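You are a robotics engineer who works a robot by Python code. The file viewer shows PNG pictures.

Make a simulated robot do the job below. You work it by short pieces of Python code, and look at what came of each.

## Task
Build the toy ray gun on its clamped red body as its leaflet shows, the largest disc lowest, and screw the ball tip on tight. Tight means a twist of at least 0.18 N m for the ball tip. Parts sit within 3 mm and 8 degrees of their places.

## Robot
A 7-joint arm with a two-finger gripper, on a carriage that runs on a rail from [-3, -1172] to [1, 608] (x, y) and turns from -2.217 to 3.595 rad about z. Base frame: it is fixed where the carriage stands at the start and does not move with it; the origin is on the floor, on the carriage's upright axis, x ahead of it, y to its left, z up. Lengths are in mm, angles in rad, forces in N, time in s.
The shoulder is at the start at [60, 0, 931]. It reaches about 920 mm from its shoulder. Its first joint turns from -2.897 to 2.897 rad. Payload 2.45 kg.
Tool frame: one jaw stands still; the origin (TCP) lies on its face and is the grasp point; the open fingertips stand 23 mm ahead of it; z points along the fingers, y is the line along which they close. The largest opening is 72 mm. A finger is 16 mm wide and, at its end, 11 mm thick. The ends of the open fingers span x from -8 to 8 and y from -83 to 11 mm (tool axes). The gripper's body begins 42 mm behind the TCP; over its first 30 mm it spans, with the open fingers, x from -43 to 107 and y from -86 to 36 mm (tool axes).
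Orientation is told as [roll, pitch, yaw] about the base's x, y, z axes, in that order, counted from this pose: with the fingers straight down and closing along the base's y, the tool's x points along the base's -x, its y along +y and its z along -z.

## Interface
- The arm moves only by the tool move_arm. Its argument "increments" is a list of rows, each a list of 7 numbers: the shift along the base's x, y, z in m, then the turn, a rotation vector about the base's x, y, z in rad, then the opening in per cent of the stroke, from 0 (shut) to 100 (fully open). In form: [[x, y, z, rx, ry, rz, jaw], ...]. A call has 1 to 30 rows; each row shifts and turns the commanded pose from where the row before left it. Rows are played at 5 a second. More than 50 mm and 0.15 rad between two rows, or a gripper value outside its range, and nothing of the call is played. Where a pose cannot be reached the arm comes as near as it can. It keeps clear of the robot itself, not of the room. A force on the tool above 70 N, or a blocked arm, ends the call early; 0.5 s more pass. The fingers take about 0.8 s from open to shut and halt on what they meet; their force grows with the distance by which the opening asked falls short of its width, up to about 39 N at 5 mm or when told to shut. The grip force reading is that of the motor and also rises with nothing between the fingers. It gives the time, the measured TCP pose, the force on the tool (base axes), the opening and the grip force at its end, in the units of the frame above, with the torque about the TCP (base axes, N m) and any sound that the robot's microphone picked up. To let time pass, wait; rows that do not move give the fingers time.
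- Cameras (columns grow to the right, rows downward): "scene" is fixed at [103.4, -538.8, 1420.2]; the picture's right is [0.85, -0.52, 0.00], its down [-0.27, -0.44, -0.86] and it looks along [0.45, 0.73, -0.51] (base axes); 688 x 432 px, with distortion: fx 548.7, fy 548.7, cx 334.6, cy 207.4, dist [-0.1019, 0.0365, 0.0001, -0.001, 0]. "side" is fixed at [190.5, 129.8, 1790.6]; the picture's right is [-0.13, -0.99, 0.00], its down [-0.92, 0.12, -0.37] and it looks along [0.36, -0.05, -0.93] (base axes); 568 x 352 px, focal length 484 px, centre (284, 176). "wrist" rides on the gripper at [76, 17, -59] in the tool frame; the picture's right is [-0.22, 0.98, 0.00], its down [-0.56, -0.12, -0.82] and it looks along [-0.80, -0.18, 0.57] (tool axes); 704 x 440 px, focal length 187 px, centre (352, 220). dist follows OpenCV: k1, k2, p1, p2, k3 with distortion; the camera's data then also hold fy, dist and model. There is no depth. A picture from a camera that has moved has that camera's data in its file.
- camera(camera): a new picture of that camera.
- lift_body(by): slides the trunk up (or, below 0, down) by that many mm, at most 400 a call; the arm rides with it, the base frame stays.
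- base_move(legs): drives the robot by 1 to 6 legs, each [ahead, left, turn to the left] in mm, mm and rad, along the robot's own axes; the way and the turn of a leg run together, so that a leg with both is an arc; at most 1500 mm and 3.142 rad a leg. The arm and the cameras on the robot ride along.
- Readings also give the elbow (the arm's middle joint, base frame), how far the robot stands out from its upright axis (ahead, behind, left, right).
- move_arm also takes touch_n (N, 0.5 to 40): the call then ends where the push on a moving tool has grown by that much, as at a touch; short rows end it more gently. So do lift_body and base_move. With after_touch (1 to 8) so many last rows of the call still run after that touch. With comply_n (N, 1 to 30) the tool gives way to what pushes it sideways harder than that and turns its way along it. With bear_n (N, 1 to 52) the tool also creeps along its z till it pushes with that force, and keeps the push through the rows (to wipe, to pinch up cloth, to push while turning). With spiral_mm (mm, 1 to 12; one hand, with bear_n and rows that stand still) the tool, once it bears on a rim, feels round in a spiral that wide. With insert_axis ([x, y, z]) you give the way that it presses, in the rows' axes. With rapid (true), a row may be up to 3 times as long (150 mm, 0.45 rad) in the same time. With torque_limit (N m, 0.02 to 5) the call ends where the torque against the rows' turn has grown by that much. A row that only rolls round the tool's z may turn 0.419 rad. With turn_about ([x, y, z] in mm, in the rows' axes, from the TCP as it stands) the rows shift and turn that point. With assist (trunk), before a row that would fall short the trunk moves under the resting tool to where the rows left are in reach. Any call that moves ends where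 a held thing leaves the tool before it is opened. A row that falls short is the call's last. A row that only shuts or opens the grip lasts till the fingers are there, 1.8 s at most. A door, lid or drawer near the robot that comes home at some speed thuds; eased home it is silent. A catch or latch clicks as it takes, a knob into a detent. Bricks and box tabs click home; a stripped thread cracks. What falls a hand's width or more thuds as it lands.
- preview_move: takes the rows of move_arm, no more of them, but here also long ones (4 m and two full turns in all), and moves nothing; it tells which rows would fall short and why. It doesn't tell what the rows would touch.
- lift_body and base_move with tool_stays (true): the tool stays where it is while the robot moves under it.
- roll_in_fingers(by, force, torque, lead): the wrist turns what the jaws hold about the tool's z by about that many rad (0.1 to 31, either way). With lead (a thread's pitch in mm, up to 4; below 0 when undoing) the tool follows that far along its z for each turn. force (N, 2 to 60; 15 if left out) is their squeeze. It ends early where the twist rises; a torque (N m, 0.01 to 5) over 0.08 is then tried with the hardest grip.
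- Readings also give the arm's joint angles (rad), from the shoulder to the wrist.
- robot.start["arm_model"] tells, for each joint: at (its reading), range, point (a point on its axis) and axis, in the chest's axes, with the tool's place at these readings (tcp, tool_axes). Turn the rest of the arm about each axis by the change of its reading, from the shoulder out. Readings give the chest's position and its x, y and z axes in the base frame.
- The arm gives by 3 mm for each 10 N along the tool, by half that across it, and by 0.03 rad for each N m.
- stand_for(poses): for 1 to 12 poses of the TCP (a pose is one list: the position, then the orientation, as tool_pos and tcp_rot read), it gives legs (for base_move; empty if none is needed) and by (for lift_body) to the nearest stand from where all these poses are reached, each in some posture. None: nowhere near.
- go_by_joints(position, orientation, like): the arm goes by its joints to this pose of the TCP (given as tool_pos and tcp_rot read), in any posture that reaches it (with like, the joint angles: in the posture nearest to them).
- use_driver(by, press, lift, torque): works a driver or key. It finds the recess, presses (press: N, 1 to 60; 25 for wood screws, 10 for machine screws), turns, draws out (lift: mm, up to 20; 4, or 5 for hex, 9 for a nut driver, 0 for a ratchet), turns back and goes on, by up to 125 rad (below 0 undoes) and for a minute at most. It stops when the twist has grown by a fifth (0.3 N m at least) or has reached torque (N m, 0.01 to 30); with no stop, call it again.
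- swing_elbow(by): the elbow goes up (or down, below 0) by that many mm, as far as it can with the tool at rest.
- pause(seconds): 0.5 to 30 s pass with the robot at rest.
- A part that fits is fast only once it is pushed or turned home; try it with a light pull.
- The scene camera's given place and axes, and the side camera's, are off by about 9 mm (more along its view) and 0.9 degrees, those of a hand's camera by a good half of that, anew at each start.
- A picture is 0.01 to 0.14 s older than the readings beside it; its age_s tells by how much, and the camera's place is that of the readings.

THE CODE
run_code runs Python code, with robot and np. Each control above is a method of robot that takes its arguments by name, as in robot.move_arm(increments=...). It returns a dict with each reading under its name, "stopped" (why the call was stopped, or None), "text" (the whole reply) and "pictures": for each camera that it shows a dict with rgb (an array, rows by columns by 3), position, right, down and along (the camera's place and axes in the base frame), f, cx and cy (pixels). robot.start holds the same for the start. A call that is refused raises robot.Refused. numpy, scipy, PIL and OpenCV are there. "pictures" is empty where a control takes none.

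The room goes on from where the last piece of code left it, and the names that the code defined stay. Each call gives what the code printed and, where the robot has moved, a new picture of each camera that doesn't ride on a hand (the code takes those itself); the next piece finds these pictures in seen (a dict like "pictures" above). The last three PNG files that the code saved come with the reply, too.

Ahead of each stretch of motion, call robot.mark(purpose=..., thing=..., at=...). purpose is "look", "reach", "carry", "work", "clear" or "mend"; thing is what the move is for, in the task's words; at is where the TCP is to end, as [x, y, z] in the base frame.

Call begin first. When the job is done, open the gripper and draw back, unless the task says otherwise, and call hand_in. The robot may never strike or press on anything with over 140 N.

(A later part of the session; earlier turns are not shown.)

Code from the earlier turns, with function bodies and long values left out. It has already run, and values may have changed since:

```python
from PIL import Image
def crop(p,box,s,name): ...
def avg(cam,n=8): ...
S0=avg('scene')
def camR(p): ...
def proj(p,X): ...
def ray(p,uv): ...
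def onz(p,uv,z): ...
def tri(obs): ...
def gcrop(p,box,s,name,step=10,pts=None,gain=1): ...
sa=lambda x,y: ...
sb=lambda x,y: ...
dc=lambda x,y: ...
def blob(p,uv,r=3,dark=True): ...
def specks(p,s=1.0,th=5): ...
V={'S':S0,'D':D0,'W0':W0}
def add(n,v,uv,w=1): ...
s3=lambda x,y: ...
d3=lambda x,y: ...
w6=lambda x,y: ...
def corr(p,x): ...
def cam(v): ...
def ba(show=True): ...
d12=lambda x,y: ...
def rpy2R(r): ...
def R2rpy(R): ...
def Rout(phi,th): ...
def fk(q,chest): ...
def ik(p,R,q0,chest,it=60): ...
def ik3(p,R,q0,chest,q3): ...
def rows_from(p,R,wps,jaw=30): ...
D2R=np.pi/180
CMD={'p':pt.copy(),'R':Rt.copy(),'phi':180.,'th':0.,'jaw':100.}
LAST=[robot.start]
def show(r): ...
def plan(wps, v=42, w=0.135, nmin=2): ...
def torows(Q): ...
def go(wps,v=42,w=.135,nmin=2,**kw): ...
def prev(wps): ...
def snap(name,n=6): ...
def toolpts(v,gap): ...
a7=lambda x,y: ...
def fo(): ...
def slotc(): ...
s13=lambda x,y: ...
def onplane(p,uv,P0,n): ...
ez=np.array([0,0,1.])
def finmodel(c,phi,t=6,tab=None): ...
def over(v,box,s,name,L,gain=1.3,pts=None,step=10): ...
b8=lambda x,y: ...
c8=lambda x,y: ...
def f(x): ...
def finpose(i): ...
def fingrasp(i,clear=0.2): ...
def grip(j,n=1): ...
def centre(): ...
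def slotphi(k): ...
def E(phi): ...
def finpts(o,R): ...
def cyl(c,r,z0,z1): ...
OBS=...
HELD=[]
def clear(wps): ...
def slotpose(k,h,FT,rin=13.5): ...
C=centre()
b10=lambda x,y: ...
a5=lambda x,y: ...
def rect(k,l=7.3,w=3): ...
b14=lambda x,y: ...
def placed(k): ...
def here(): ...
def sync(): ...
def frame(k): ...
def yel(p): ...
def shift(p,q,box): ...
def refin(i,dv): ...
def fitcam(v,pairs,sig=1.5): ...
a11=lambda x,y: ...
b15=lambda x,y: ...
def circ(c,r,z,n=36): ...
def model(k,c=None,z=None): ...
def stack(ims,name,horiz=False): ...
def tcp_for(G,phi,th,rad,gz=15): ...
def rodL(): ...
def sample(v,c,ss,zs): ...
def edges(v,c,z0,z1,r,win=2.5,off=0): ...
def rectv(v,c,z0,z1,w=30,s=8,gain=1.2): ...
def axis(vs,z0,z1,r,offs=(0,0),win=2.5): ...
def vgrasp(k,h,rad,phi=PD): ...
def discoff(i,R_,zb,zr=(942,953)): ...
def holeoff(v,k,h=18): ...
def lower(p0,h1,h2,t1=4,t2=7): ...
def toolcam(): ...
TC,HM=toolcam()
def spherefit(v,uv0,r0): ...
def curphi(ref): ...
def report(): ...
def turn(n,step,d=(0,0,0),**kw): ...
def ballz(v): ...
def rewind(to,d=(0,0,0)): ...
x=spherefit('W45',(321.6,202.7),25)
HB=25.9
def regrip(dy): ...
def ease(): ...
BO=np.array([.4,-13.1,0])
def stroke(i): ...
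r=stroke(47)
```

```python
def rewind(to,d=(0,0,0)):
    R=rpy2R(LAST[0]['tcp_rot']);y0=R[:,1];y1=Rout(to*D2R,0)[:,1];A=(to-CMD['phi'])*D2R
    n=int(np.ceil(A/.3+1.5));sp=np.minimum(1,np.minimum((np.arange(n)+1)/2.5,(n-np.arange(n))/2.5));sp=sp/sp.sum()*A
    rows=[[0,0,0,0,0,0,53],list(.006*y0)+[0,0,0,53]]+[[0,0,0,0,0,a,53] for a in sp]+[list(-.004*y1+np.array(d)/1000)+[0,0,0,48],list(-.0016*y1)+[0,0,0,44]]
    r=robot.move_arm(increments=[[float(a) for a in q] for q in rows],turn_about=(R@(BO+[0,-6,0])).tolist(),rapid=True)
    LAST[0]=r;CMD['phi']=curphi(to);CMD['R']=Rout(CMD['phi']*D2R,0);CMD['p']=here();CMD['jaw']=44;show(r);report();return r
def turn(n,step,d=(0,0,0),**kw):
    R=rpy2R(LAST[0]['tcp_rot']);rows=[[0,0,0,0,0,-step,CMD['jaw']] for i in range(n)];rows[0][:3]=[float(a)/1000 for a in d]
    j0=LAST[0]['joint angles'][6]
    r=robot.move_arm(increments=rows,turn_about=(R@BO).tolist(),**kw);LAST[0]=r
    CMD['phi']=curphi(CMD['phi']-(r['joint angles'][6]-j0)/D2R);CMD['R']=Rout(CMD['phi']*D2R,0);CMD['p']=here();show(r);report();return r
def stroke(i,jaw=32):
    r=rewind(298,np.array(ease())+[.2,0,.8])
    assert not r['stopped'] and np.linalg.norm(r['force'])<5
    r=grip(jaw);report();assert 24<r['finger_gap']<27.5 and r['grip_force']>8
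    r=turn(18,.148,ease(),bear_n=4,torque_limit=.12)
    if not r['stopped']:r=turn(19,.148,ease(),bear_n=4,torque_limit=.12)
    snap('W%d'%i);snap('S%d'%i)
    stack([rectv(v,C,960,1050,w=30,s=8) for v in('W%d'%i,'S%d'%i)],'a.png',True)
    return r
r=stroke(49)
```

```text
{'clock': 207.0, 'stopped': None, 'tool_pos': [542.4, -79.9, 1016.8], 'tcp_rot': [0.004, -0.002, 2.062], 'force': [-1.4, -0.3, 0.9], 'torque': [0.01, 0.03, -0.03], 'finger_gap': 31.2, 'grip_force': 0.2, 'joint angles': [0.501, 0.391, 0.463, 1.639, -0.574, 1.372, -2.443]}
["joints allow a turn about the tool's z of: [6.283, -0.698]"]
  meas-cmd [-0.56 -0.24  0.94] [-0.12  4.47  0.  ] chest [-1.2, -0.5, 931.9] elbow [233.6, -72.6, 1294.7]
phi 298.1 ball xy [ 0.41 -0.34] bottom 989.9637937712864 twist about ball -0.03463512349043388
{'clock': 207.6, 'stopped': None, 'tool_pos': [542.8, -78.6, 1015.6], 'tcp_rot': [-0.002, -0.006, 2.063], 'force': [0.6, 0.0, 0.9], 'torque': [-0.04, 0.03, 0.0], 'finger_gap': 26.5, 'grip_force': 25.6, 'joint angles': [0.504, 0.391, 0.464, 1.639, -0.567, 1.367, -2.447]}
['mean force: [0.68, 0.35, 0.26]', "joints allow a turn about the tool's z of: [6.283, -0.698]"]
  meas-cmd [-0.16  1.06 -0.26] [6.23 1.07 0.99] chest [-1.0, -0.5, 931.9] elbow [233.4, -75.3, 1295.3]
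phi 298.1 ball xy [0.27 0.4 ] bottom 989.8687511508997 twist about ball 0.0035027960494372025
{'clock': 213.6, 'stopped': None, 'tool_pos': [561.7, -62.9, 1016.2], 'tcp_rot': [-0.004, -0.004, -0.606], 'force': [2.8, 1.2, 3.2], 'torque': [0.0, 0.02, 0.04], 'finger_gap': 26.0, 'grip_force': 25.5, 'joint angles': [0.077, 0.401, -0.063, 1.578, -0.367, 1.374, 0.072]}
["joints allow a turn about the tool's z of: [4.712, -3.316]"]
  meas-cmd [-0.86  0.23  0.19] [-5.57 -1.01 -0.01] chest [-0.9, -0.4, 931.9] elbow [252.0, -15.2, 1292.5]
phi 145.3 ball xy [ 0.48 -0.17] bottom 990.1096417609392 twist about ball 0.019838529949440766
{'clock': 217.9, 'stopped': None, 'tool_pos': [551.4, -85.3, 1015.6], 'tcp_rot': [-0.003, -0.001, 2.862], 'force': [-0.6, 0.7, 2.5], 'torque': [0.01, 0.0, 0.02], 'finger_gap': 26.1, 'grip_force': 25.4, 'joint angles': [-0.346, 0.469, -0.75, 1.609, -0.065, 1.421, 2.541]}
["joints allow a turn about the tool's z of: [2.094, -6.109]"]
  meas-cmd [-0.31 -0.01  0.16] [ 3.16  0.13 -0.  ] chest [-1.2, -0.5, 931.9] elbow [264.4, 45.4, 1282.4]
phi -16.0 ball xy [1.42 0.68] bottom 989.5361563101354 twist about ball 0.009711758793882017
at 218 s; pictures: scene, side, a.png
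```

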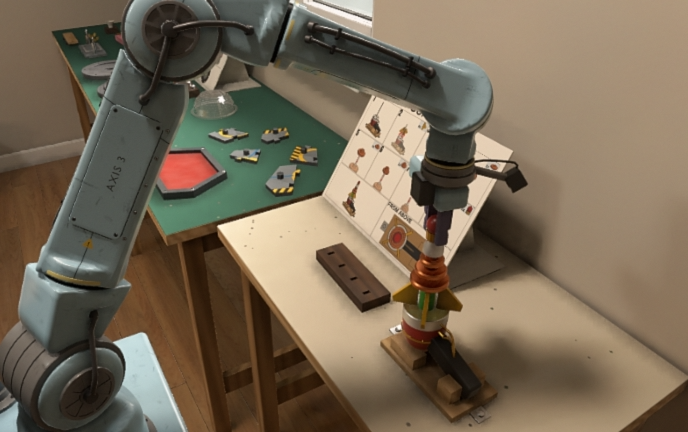

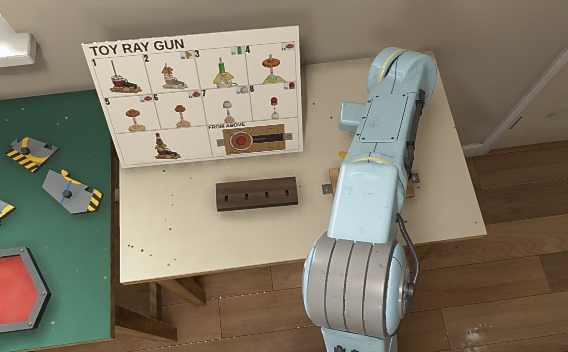

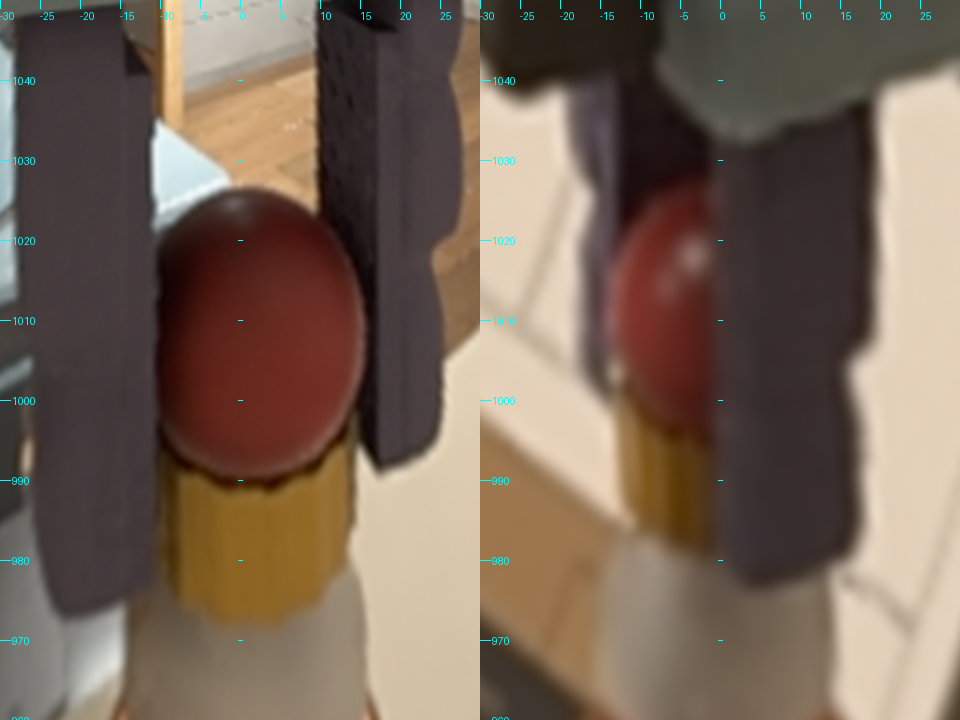

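```python
def stroke(i,jaw=33,step=.09):
    r=rewind(298,np.array(ease())+[.2,0,.8])
    assert not r['stopped'] and np.linalg.norm(r['force'])<5
    r=grip(jaw);report();assert 24<r['finger_gap']<27.5 and r['grip_force']>8
    r=turn(30,step,ease(),bear_n=4,torque_limit=.1)
    if not r['stopped'] and r['torque'][2]<.1:r=turn(30,step,ease(),bear_n=4,torque_limit=.1)
    snap('W%d'%i);snap('S%d'%i)
    stack([rectv(v,C,960,1050,w=30,s=8) for v in('W%d'%i,'S%d'%i)],'a.png',True)
    return r
r=stroke(50)
```

```text
{'clock': 223.5, 'stopped': None, 'tool_pos': [542.9, -80.2, 1015.1], 'tcp_rot': [-0.003, -0.002, 2.068], 'force': [-1.3, -0.5, 0.4], 'torque': [0.01, 0.03, -0.01], 'finger_gap': 31.0, 'grip_force': 0.1, 'joint angles': [0.476, 0.386, 0.426, 1.646, -0.552, 1.353, -2.457]}
["joints allow a turn about the tool's z of: [6.283, -0.698]"]
  meas-cmd [-1.02 -0.37  0.28] [ 3.19 -1.68 -0.  ] chest [-1.1, -0.5, 931.9] elbow [230.0, -71.2, 1296.3]
phi 298.5 ball xy [ 1.33 -0.44] bottom 988.9243643588724 twist about ball -0.01181331857955334
{'clock': 224.1, 'stopped': None, 'tool_pos': [543.4, -80.0, 1015.1], 'tcp_rot': [-0.003, -0.002, 2.068], 'force': [1.4, 0.1, 0.6], 'torque': [-0.01, -0.01, -0.01], 'finger_gap': 25.9, 'grip_force': 17.4, 'joint angles': [0.475, 0.387, 0.426, 1.644, -0.552, 1.354, -2.457]}
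['mean force: [0.01, -0.11, 0.45]', "joints allow a turn about the tool's z of: [6.283, -0.698]"]
  meas-cmd [-0.52 -0.17  0.28] [ 3.19 -1.68 -0.  ] chest [-0.9, -0.5, 931.9] elbow [230.0, -71.2, 1296.3]
phi 298.5 ball xy [ 1.83 -0.24] bottom 988.9243643588724 twist about ball -0.002915168802465079
{'clock': 233.3, 'stopped': None, 'tool_pos': [563.0, -63.1, 1014.5], 'tcp_rot': [-0.005, -0.004, -0.634], 'force': [0.0, -0.6, 3.0], 'torque': [0.07, 0.02, 0.03], 'finger_gap': 25.9, 'grip_force': 17.2, 'joint angles': [0.045, 0.405, -0.106, 1.581, -0.349, 1.367, 0.091]}
["joints allow a turn about the tool's z of: [4.712, -3.491]"]
  meas-cmd [-0.17 -0.17  0.83] [-6.4  -0.26 -0.01] chest [-1.2, -0.5, 931.9] elbow [253.9, -14.0, 1288.4]
phi 143.7 ball xy [0.8  0.25] bottom 987.7684437198791 twist about ball 0.02515052855543201
{'clock': 235.5, 'stopped': 'stopped in row 9: the torque grew by the amount asked; the commanded pose is now the measured one', 'tool_pos': [566.4, -69.0, 1013.5], 'tcp_rot': [-0.003, -0.005, -1.25], 'force': [-0.2, 0.7, 0.6], 'torque': [-0.05, -0.04, -0.17], 'finger_gap': 25.7, 'grip_force': 17.1, 'joint angles': [-0.035, 0.424, -0.241, 1.559, -0.293, 1.386, 0.634]}
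["joints allow a turn about the tool's z of: [4.189, -4.014]", 'stopped in row 9: the torque grew by the amount asked; the commanded pose is now the measured one']
  meas-cmd [-0.82  0.12 -0.24] [-5.69  1.27 -0.01] chest [-1.0, -0.5, 931.9] elbow [261.1, -4.2, 1284.1]
phi 108.4 ball xy [0.37 0.62] bottom 987.8391667059014 twist about ball -0.16045933191376263
at 235 s; pictures: scene, side, a.png
```

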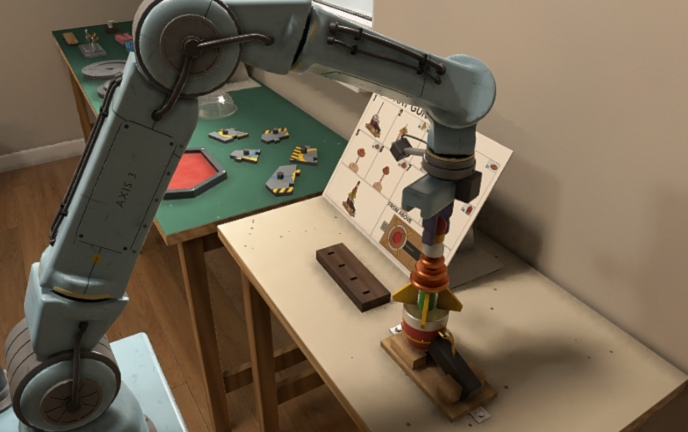

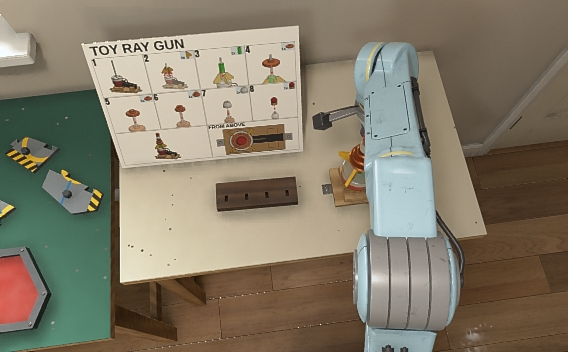

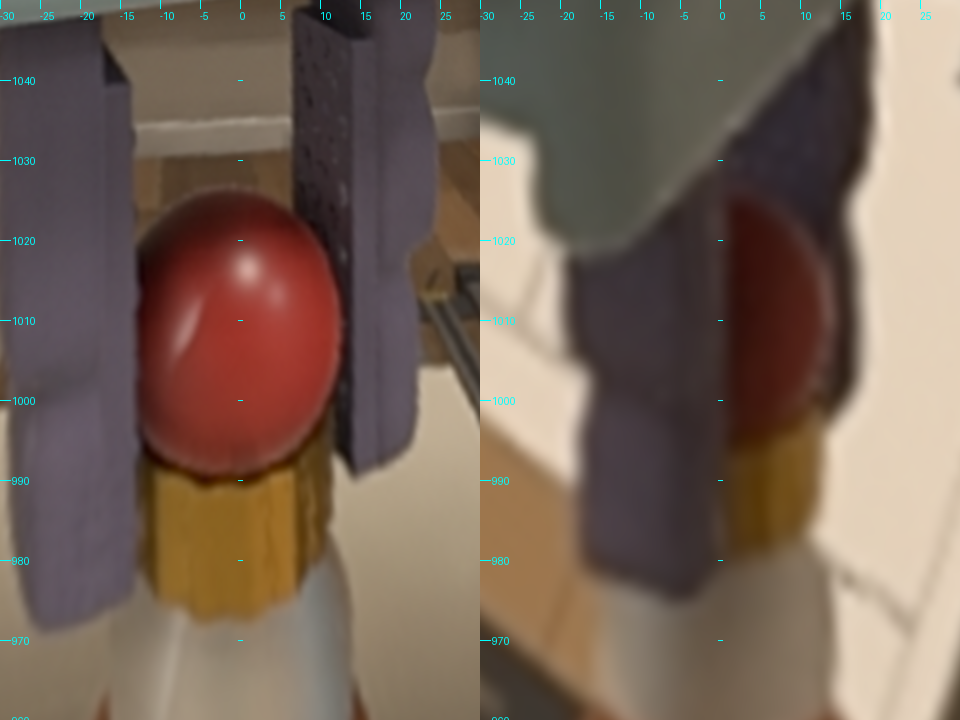

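```python
def twist():
    r=LAST[0];o=rpy2R(r['tcp_rot'])@BO;return (np.array(r['torque'])-np.cross(o/1000,r['force']))[2]
def nudge(a):
    R=rpy2R(LAST[0]['tcp_rot']);r=robot.move_arm(increments=[[0,0,0,0,0,-a,0]],turn_about=(R@BO).tolist());LAST[0]=r;CMD['jaw']=0
    print(r['clock'],'phi %.2f'%curphi(100),'twist %.3f'%twist(),r['torque'],r['force'],r['finger_gap'],r['grip_force'],r['stopped'],[l for l in r['text'].split('\n') if 'sound' in l or 'crack' in l or 'hear' in l]);return r
grip(0)
for k in range(10):
    r=nudge(.025 if twist()<.1 else .015)
    if twist()>.24 or r['stopped']:break
```

```text
{'clock': 236.0, 'stopped': None, 'tool_pos': [566.2, -69.0, 1013.5], 'tcp_rot': [-0.006, -0.006, -1.246], 'force': [-1.0, 0.0, 0.7], 'torque': [-0.03, -0.05, -0.14], 'finger_gap': 25.7, 'grip_force': 37.3, 'joint angles': [-0.035, 0.424, -0.241, 1.559, -0.293, 1.386, 0.63]}
['mean force: [-0.04, 0.48, 0.0]', "joints allow a turn about the tool's z of: [4.189, -4.014]"]
  meas-cmd [-1.02  0.12 -0.24] [-7.59  3.79  3.98] chest [-1.0, -0.5, 931.9] elbow [258.5, -0.7, 1287.6]
236.4 phi 107.98 twist 0.194 [0.03, -0.05, 0.18] [-3.2, 0.2, -0.1] 25.7 37.9 None []
236.9 phi 107.18 twist 0.212 [-0.04, -0.1, 0.21] [-1.6, -0.3, 0.4] 25.7 37.3 None []
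237.4 phi 106.15 twist 0.263 [-0.08, 0.02, 0.27] [-1.4, -0.9, 0.9] 25.7 38.1 None []
at 237 s; pictures: scene, side
```

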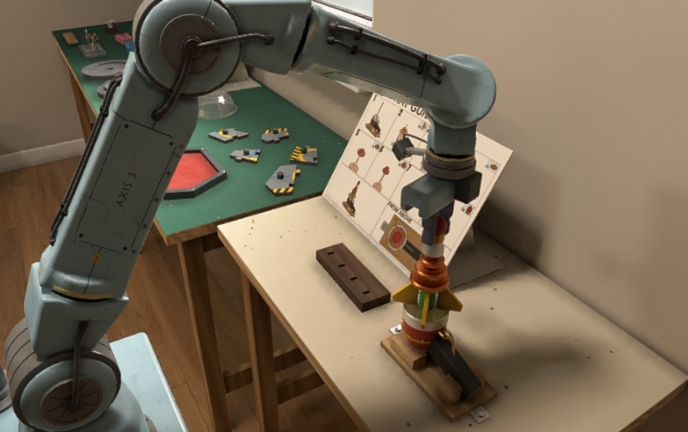

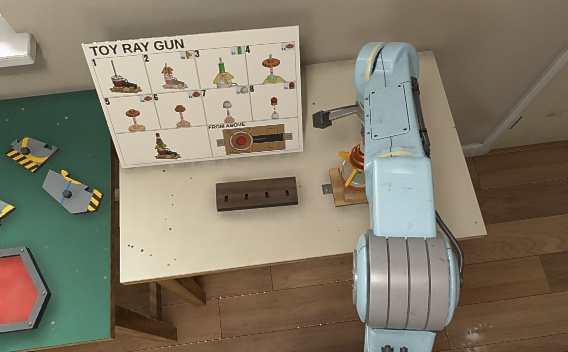

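```python
r=nudge(.012)
r=robot.pause(seconds=.5);LAST[0]=r;print(r['text']);print(twist())
```

```text
237.9 phi 105.57 twist 0.287 [0.04, -0.07, 0.31] [1.5, -1.4, 0.4] 25.7 37.8 None []
clock: 238.4
tool_pos: [566.0, -69.1, 1012.3]
tcp_rot: [-0.004, -0.005, -1.301]
force: [-0.8, -1.3, 0.0]
mean force: [0.13, -0.93, -0.13]
torque: [-0.11, -0.01, 0.2]
finger_gap: 25.7
grip_force: 37.5
joint angles: [-0.042, 0.426, -0.253, 1.559, -0.288, 1.388, 0.679]
elbow: [261.5, 1.4, 1286.9]
trunk travel left (down, up): [-415.0, 175.0]
robot x, y, heading: [-1.8, -0.9, -0.005]
stands out: [631.0, 228.0, 818.0, 1382.0]
chest position: [-1.0, -0.6, 931.9]
chest axes: [[1.0, 0.0, 0.0], [0.0, 1.0, 0.0001], [0.0, -0.0001, 1.0]]
0.18593214445623749
at 238 s; pictures: scene, side
```

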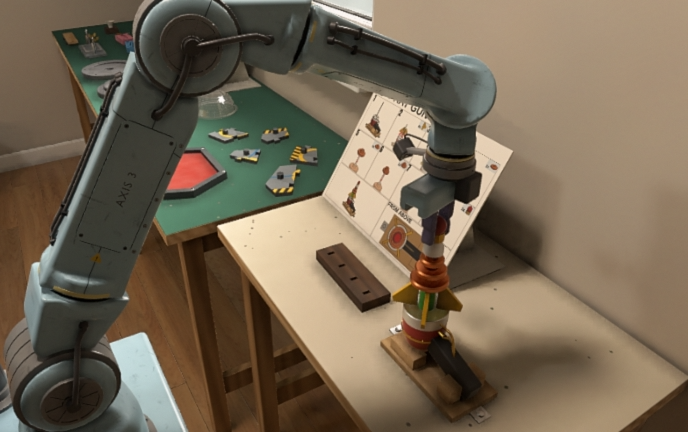

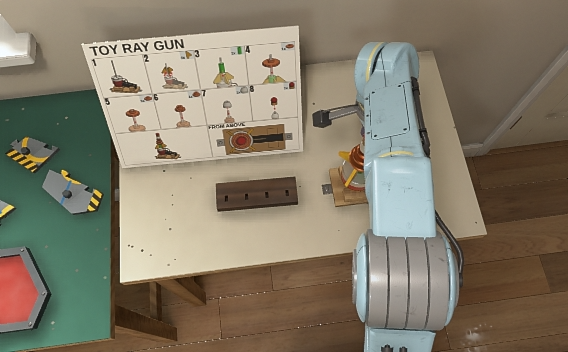

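```python
def settled(n=3):
    t=[]
    for i in range(n):
        r=robot.pause(seconds=.5);LAST[0]=r;o=rpy2R(r['tcp_rot'])@BO;t.append((np.array(r['torque'])-np.cross(o/1000,r['mean force']))[2])
    print('settled',np.round(t,3),curphi(100));return np.mean(t)
snap('W51')
r=nudge(.025);tw=settled()
snap('W52')
stack([gcrop(V[v],(295,150,355,200),10,None,gain=1.4) for v in('W50','W52')],'a.png',True)
```

```text
238.8 phi 104.37 twist 0.216 [0.06, 0.03, 0.24] [0.5, -1.8, -0.9] 25.7 37.7 None []
settled [0.21 0.2  0.12] 103.7966132476005
at 240 s; pictures: scene, side, a.png
```

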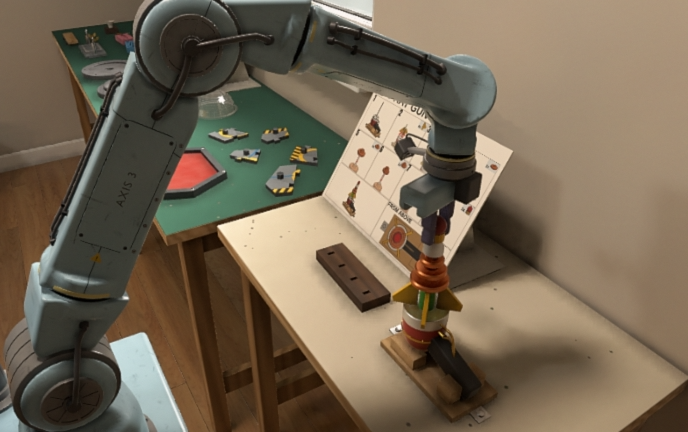

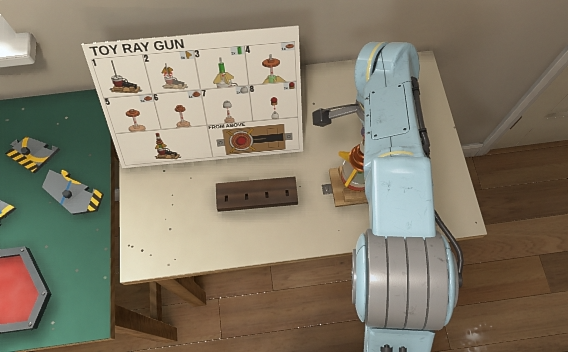

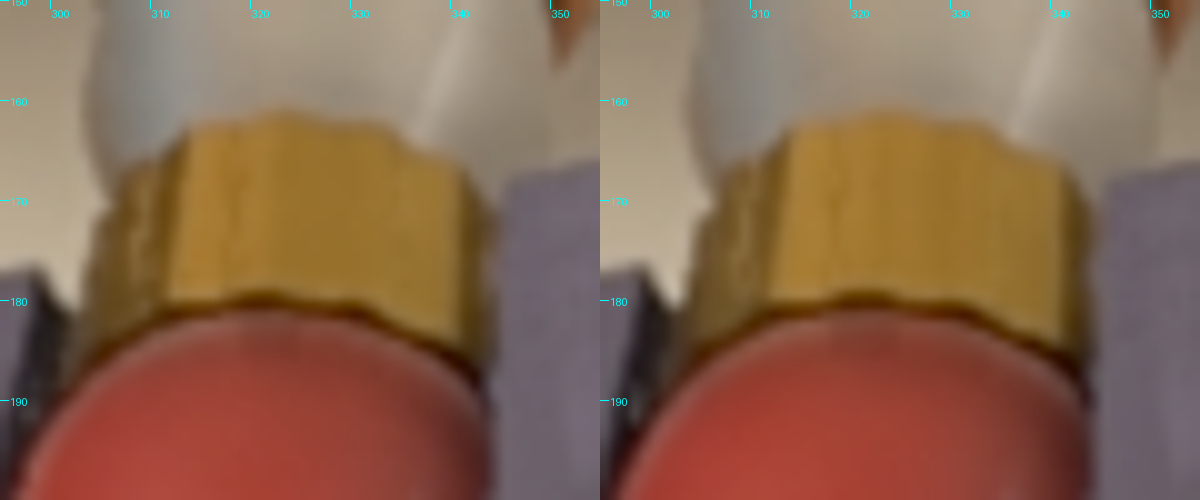

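```python
hist=[]
for k in range(5):
    R=rpy2R(LAST[0]['tcp_rot']);r=robot.move_arm(increments=[[0,0,0,0,0,-.022,0]]*2,turn_about=(R@BO).tolist());LAST[0]=r;hist.append(twist())
    print(r['clock'],'phi %.2f'%curphi(100),'twist %.3f'%twist(),r['torque'],r['force'],r['finger_gap'],r['stopped'],[l for l in r['text'].split('\n') if 'sound' in l or 'crack' in l or 'hear' in l])
    if r['stopped'] or hist[-1]>.33 or (len(hist)>1 and np.mean(hist[-2:])>.29):break
snap('W53')
stack([gcrop(V[v],(295,150,355,200),10,None,gain=1.4) for v in('W52','W53')],'a.png',True)
```

```text
241.0 phi 101.45 twist 0.199 [0.07, 0.04, 0.19] [1.4, 0.9, 1.0] 25.7 None []
241.7 phi 99.27 twist 0.332 [0.04, -0.23, 0.35] [-0.2, -1.4, -0.8] 25.7 None []
at 242 s; pictures: scene, side, a.png
```

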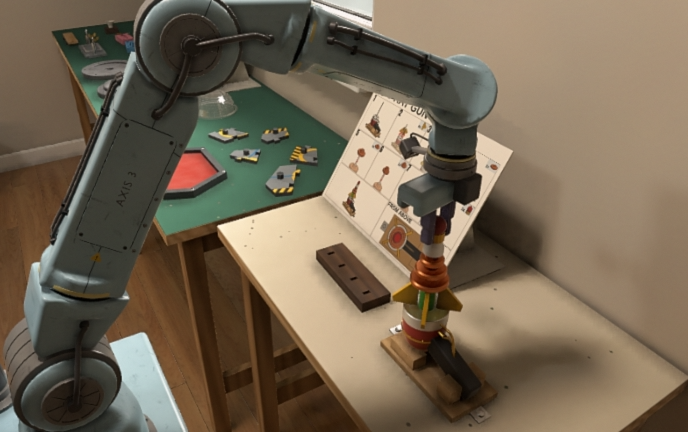

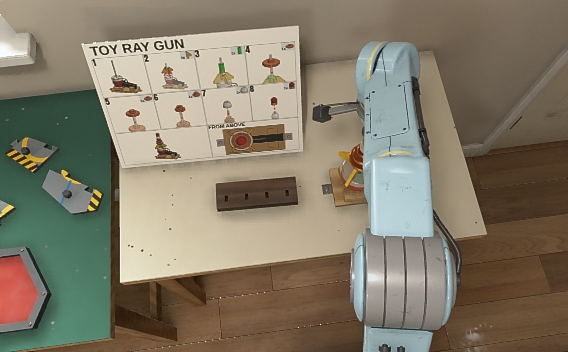

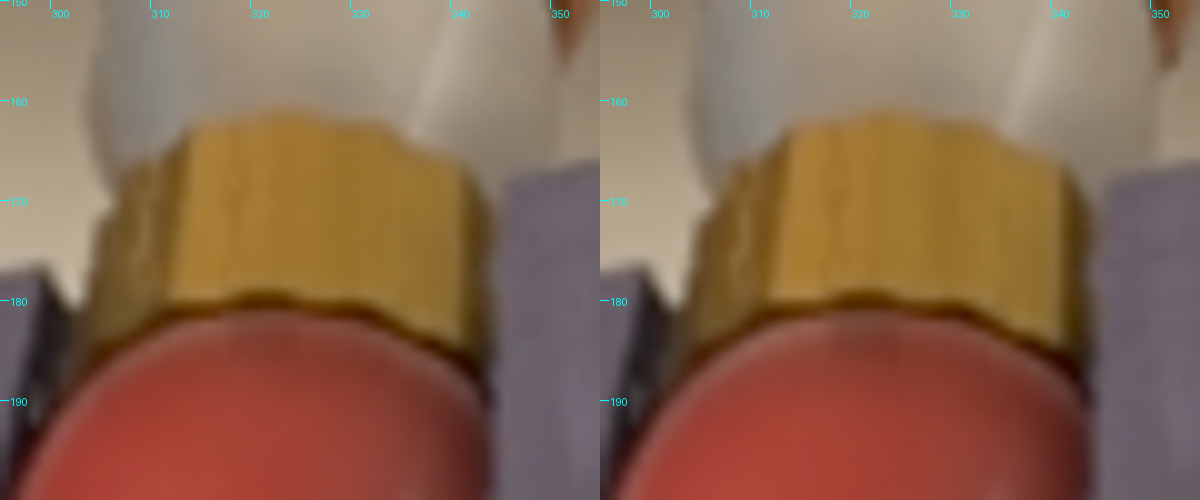

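```python
HELD.clear();CMD['phi']=curphi(100);CMD['R']=Rout(CMD['phi']*D2R,0);CMD['p']=here();p0=CMD['p'];y=CMD['R'][:,1];ph=CMD['phi']
OBS['b']=cyl(C,13,988.8,1024)
wp=[(p0+5*y+8*ez,ph,0,56),(p0+6*y+55*ez,ph,0,65),((450,60,1120),ph,0,100)]
t=prev(wp);print(t);assert t.startswith('every')
robot.mark(purpose='clear',thing='ball tip',at=[450,60,1120])
grip(54);clear(wp);r=go(wp,v=26)
snap('W54');snap('S54');snap('D54')
print('ball top silhouette',ballz('S54'))
stack([rectv(v,C,850,1040,w=60,s=5) for v in('W54','S54')],'a.png',True)
gcrop(V['D54'],(315,105,425,215),9,'b.png')
d=np.abs(V['S54']['rgb'].astype(int)-S0['rgb']).clip(0,85)*3;Image.fromarray(d.astype(np.uint8)).resize((1376,864)).save('c.png')
```

```text
every row is in reach
{'clock': 242.2, 'stopped': None, 'tool_pos': [567.7, -71.7, 1013.2], 'tcp_rot': [-0.003, -0.004, -1.417], 'force': [1.5, -0.1, 0.3], 'torque': [0.02, -0.01, 0.01], 'finger_gap': 38.6, 'grip_force': 0.0, 'joint angles': [-0.058, 0.431, -0.279, 1.555, -0.278, 1.391, 0.778]}
['mean force: [1.23, -0.63, 0.3]', "joints allow a turn about the tool's z of: [4.014, -4.189]"]
  meas-cmd [ 0.36 -0.46 -0.77] [-4.42  2.33 -8.01] chest [-0.9, -0.5, 931.9] elbow [262.9, 2.6, 1287.5]
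{'rod': (11.1, 'ff', '1/34'), 'd3': (26.8, 'ff', '1/34'), 'c': (6.7, 'ff', '1/34'), 'b': (2.1, 'ff', '1/34')}
{'clock': 245.0, 'stopped': None, 'tool_pos': [449.7, 58.4, 1119.2], 'tcp_rot': [-0.006, -0.005, -1.42], 'force': [0.0, -1.0, -0.5], 'torque': [0.01, 0.01, -0.03], 'finger_gap': 70.9, 'grip_force': 0.1, 'joint angles': [-0.332, 0.082, -0.192, 1.707, -0.475, 1.625, 1.073]}
["joints allow a turn about the tool's z of: [1.92, -4.014]"]
  meas-cmd [-0.3 -1.6 -0.8] [ -5.87   5.15 -11.01] chest [-1.0, -0.5, 931.9] elbow [127.9, 16.0, 1333.2]
ball top silhouette 1023.7499999999966
at 245 s; pictures: scene, side, a.png, b.png, c.png
```

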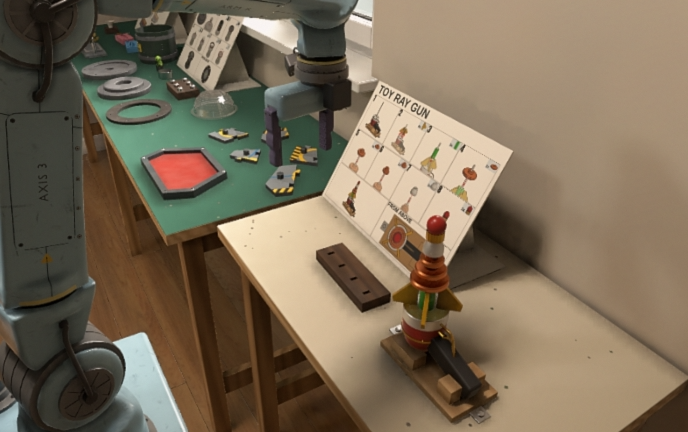

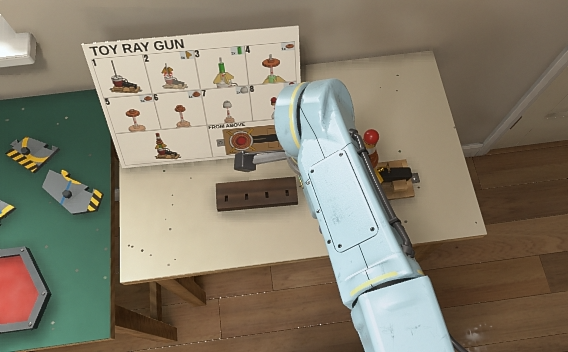

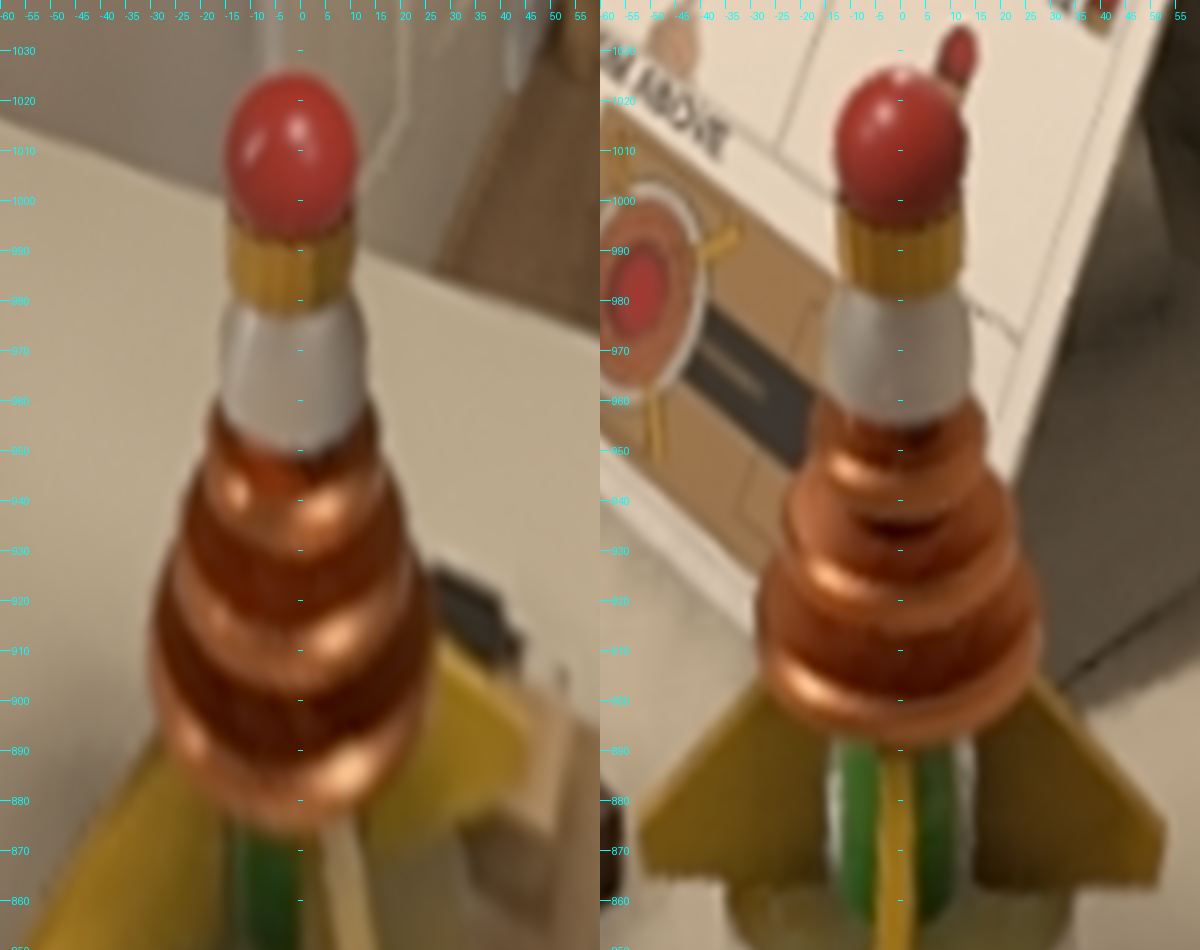

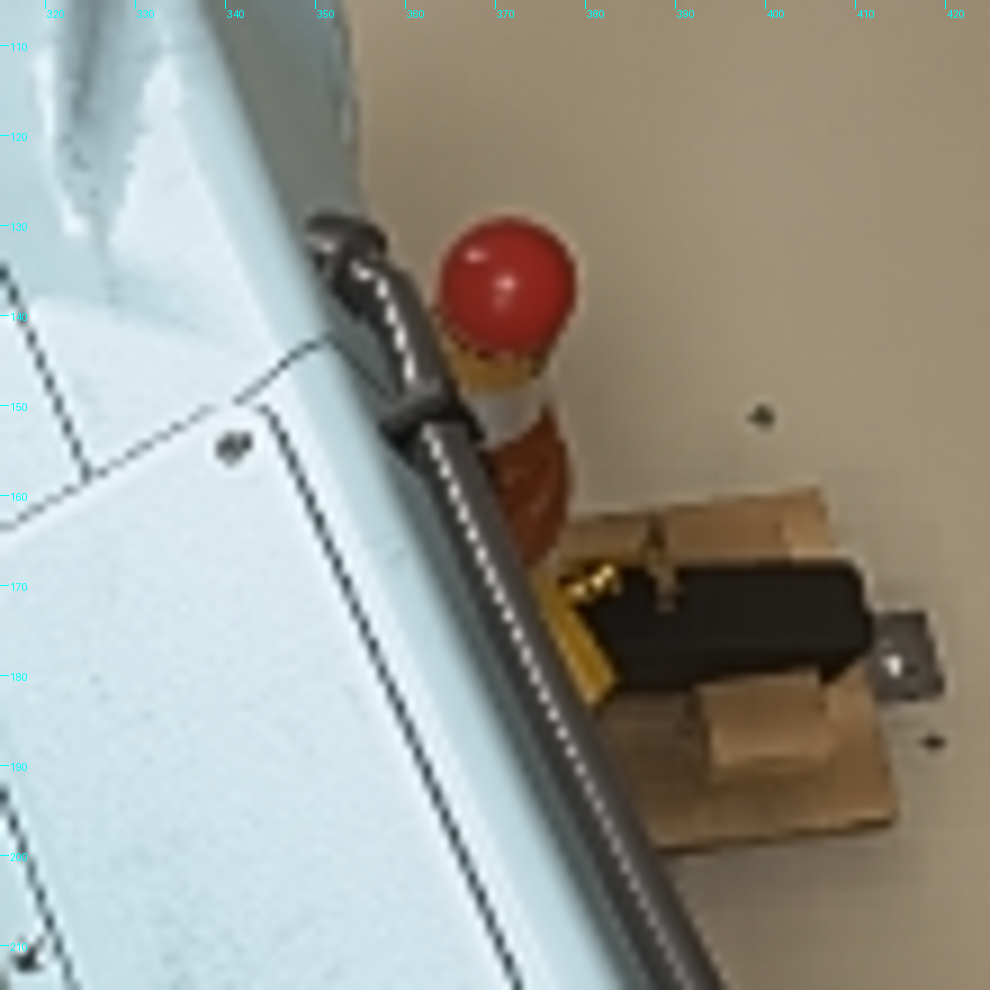

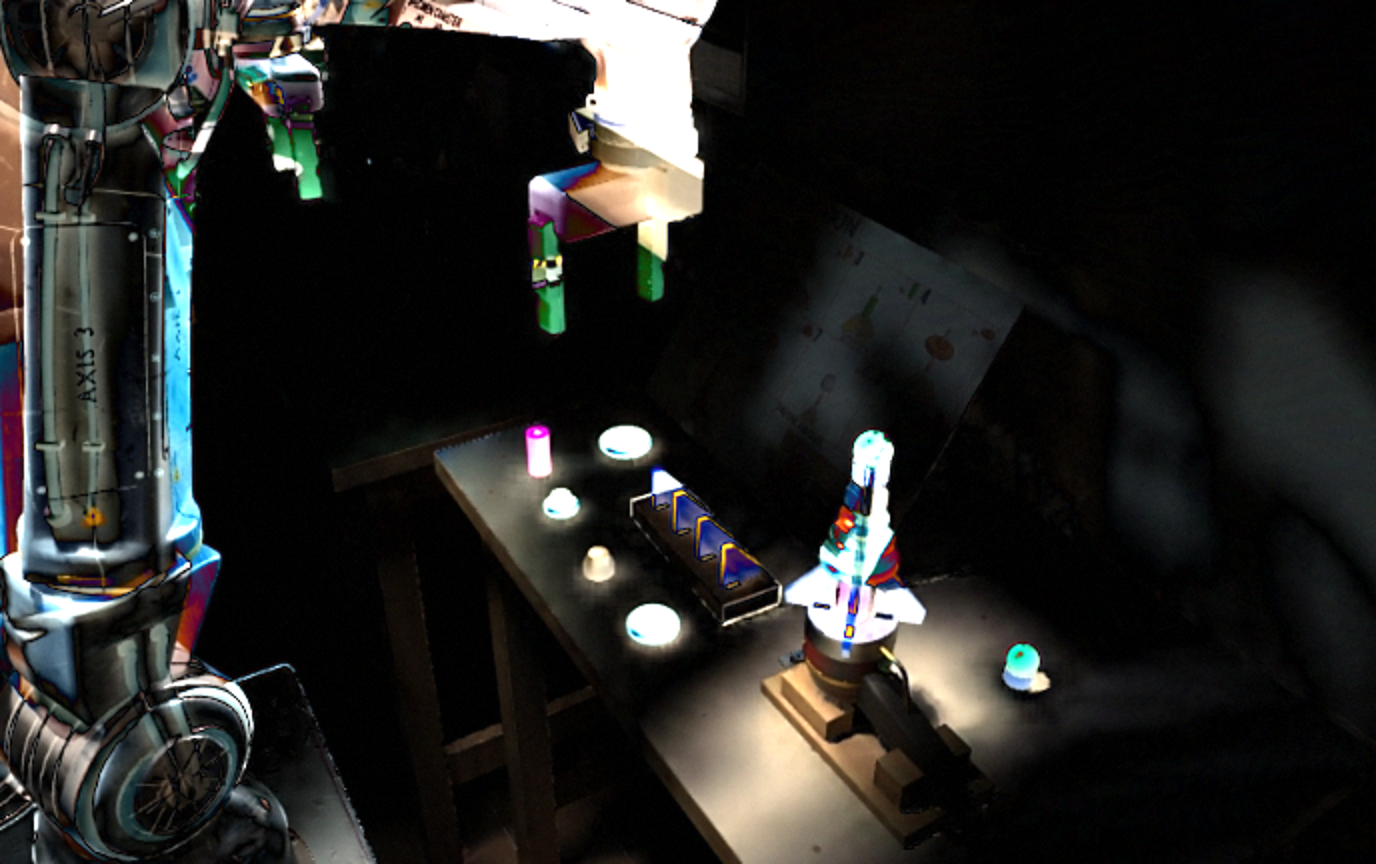

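Request:
hand_in()

```text
Handed in.
```

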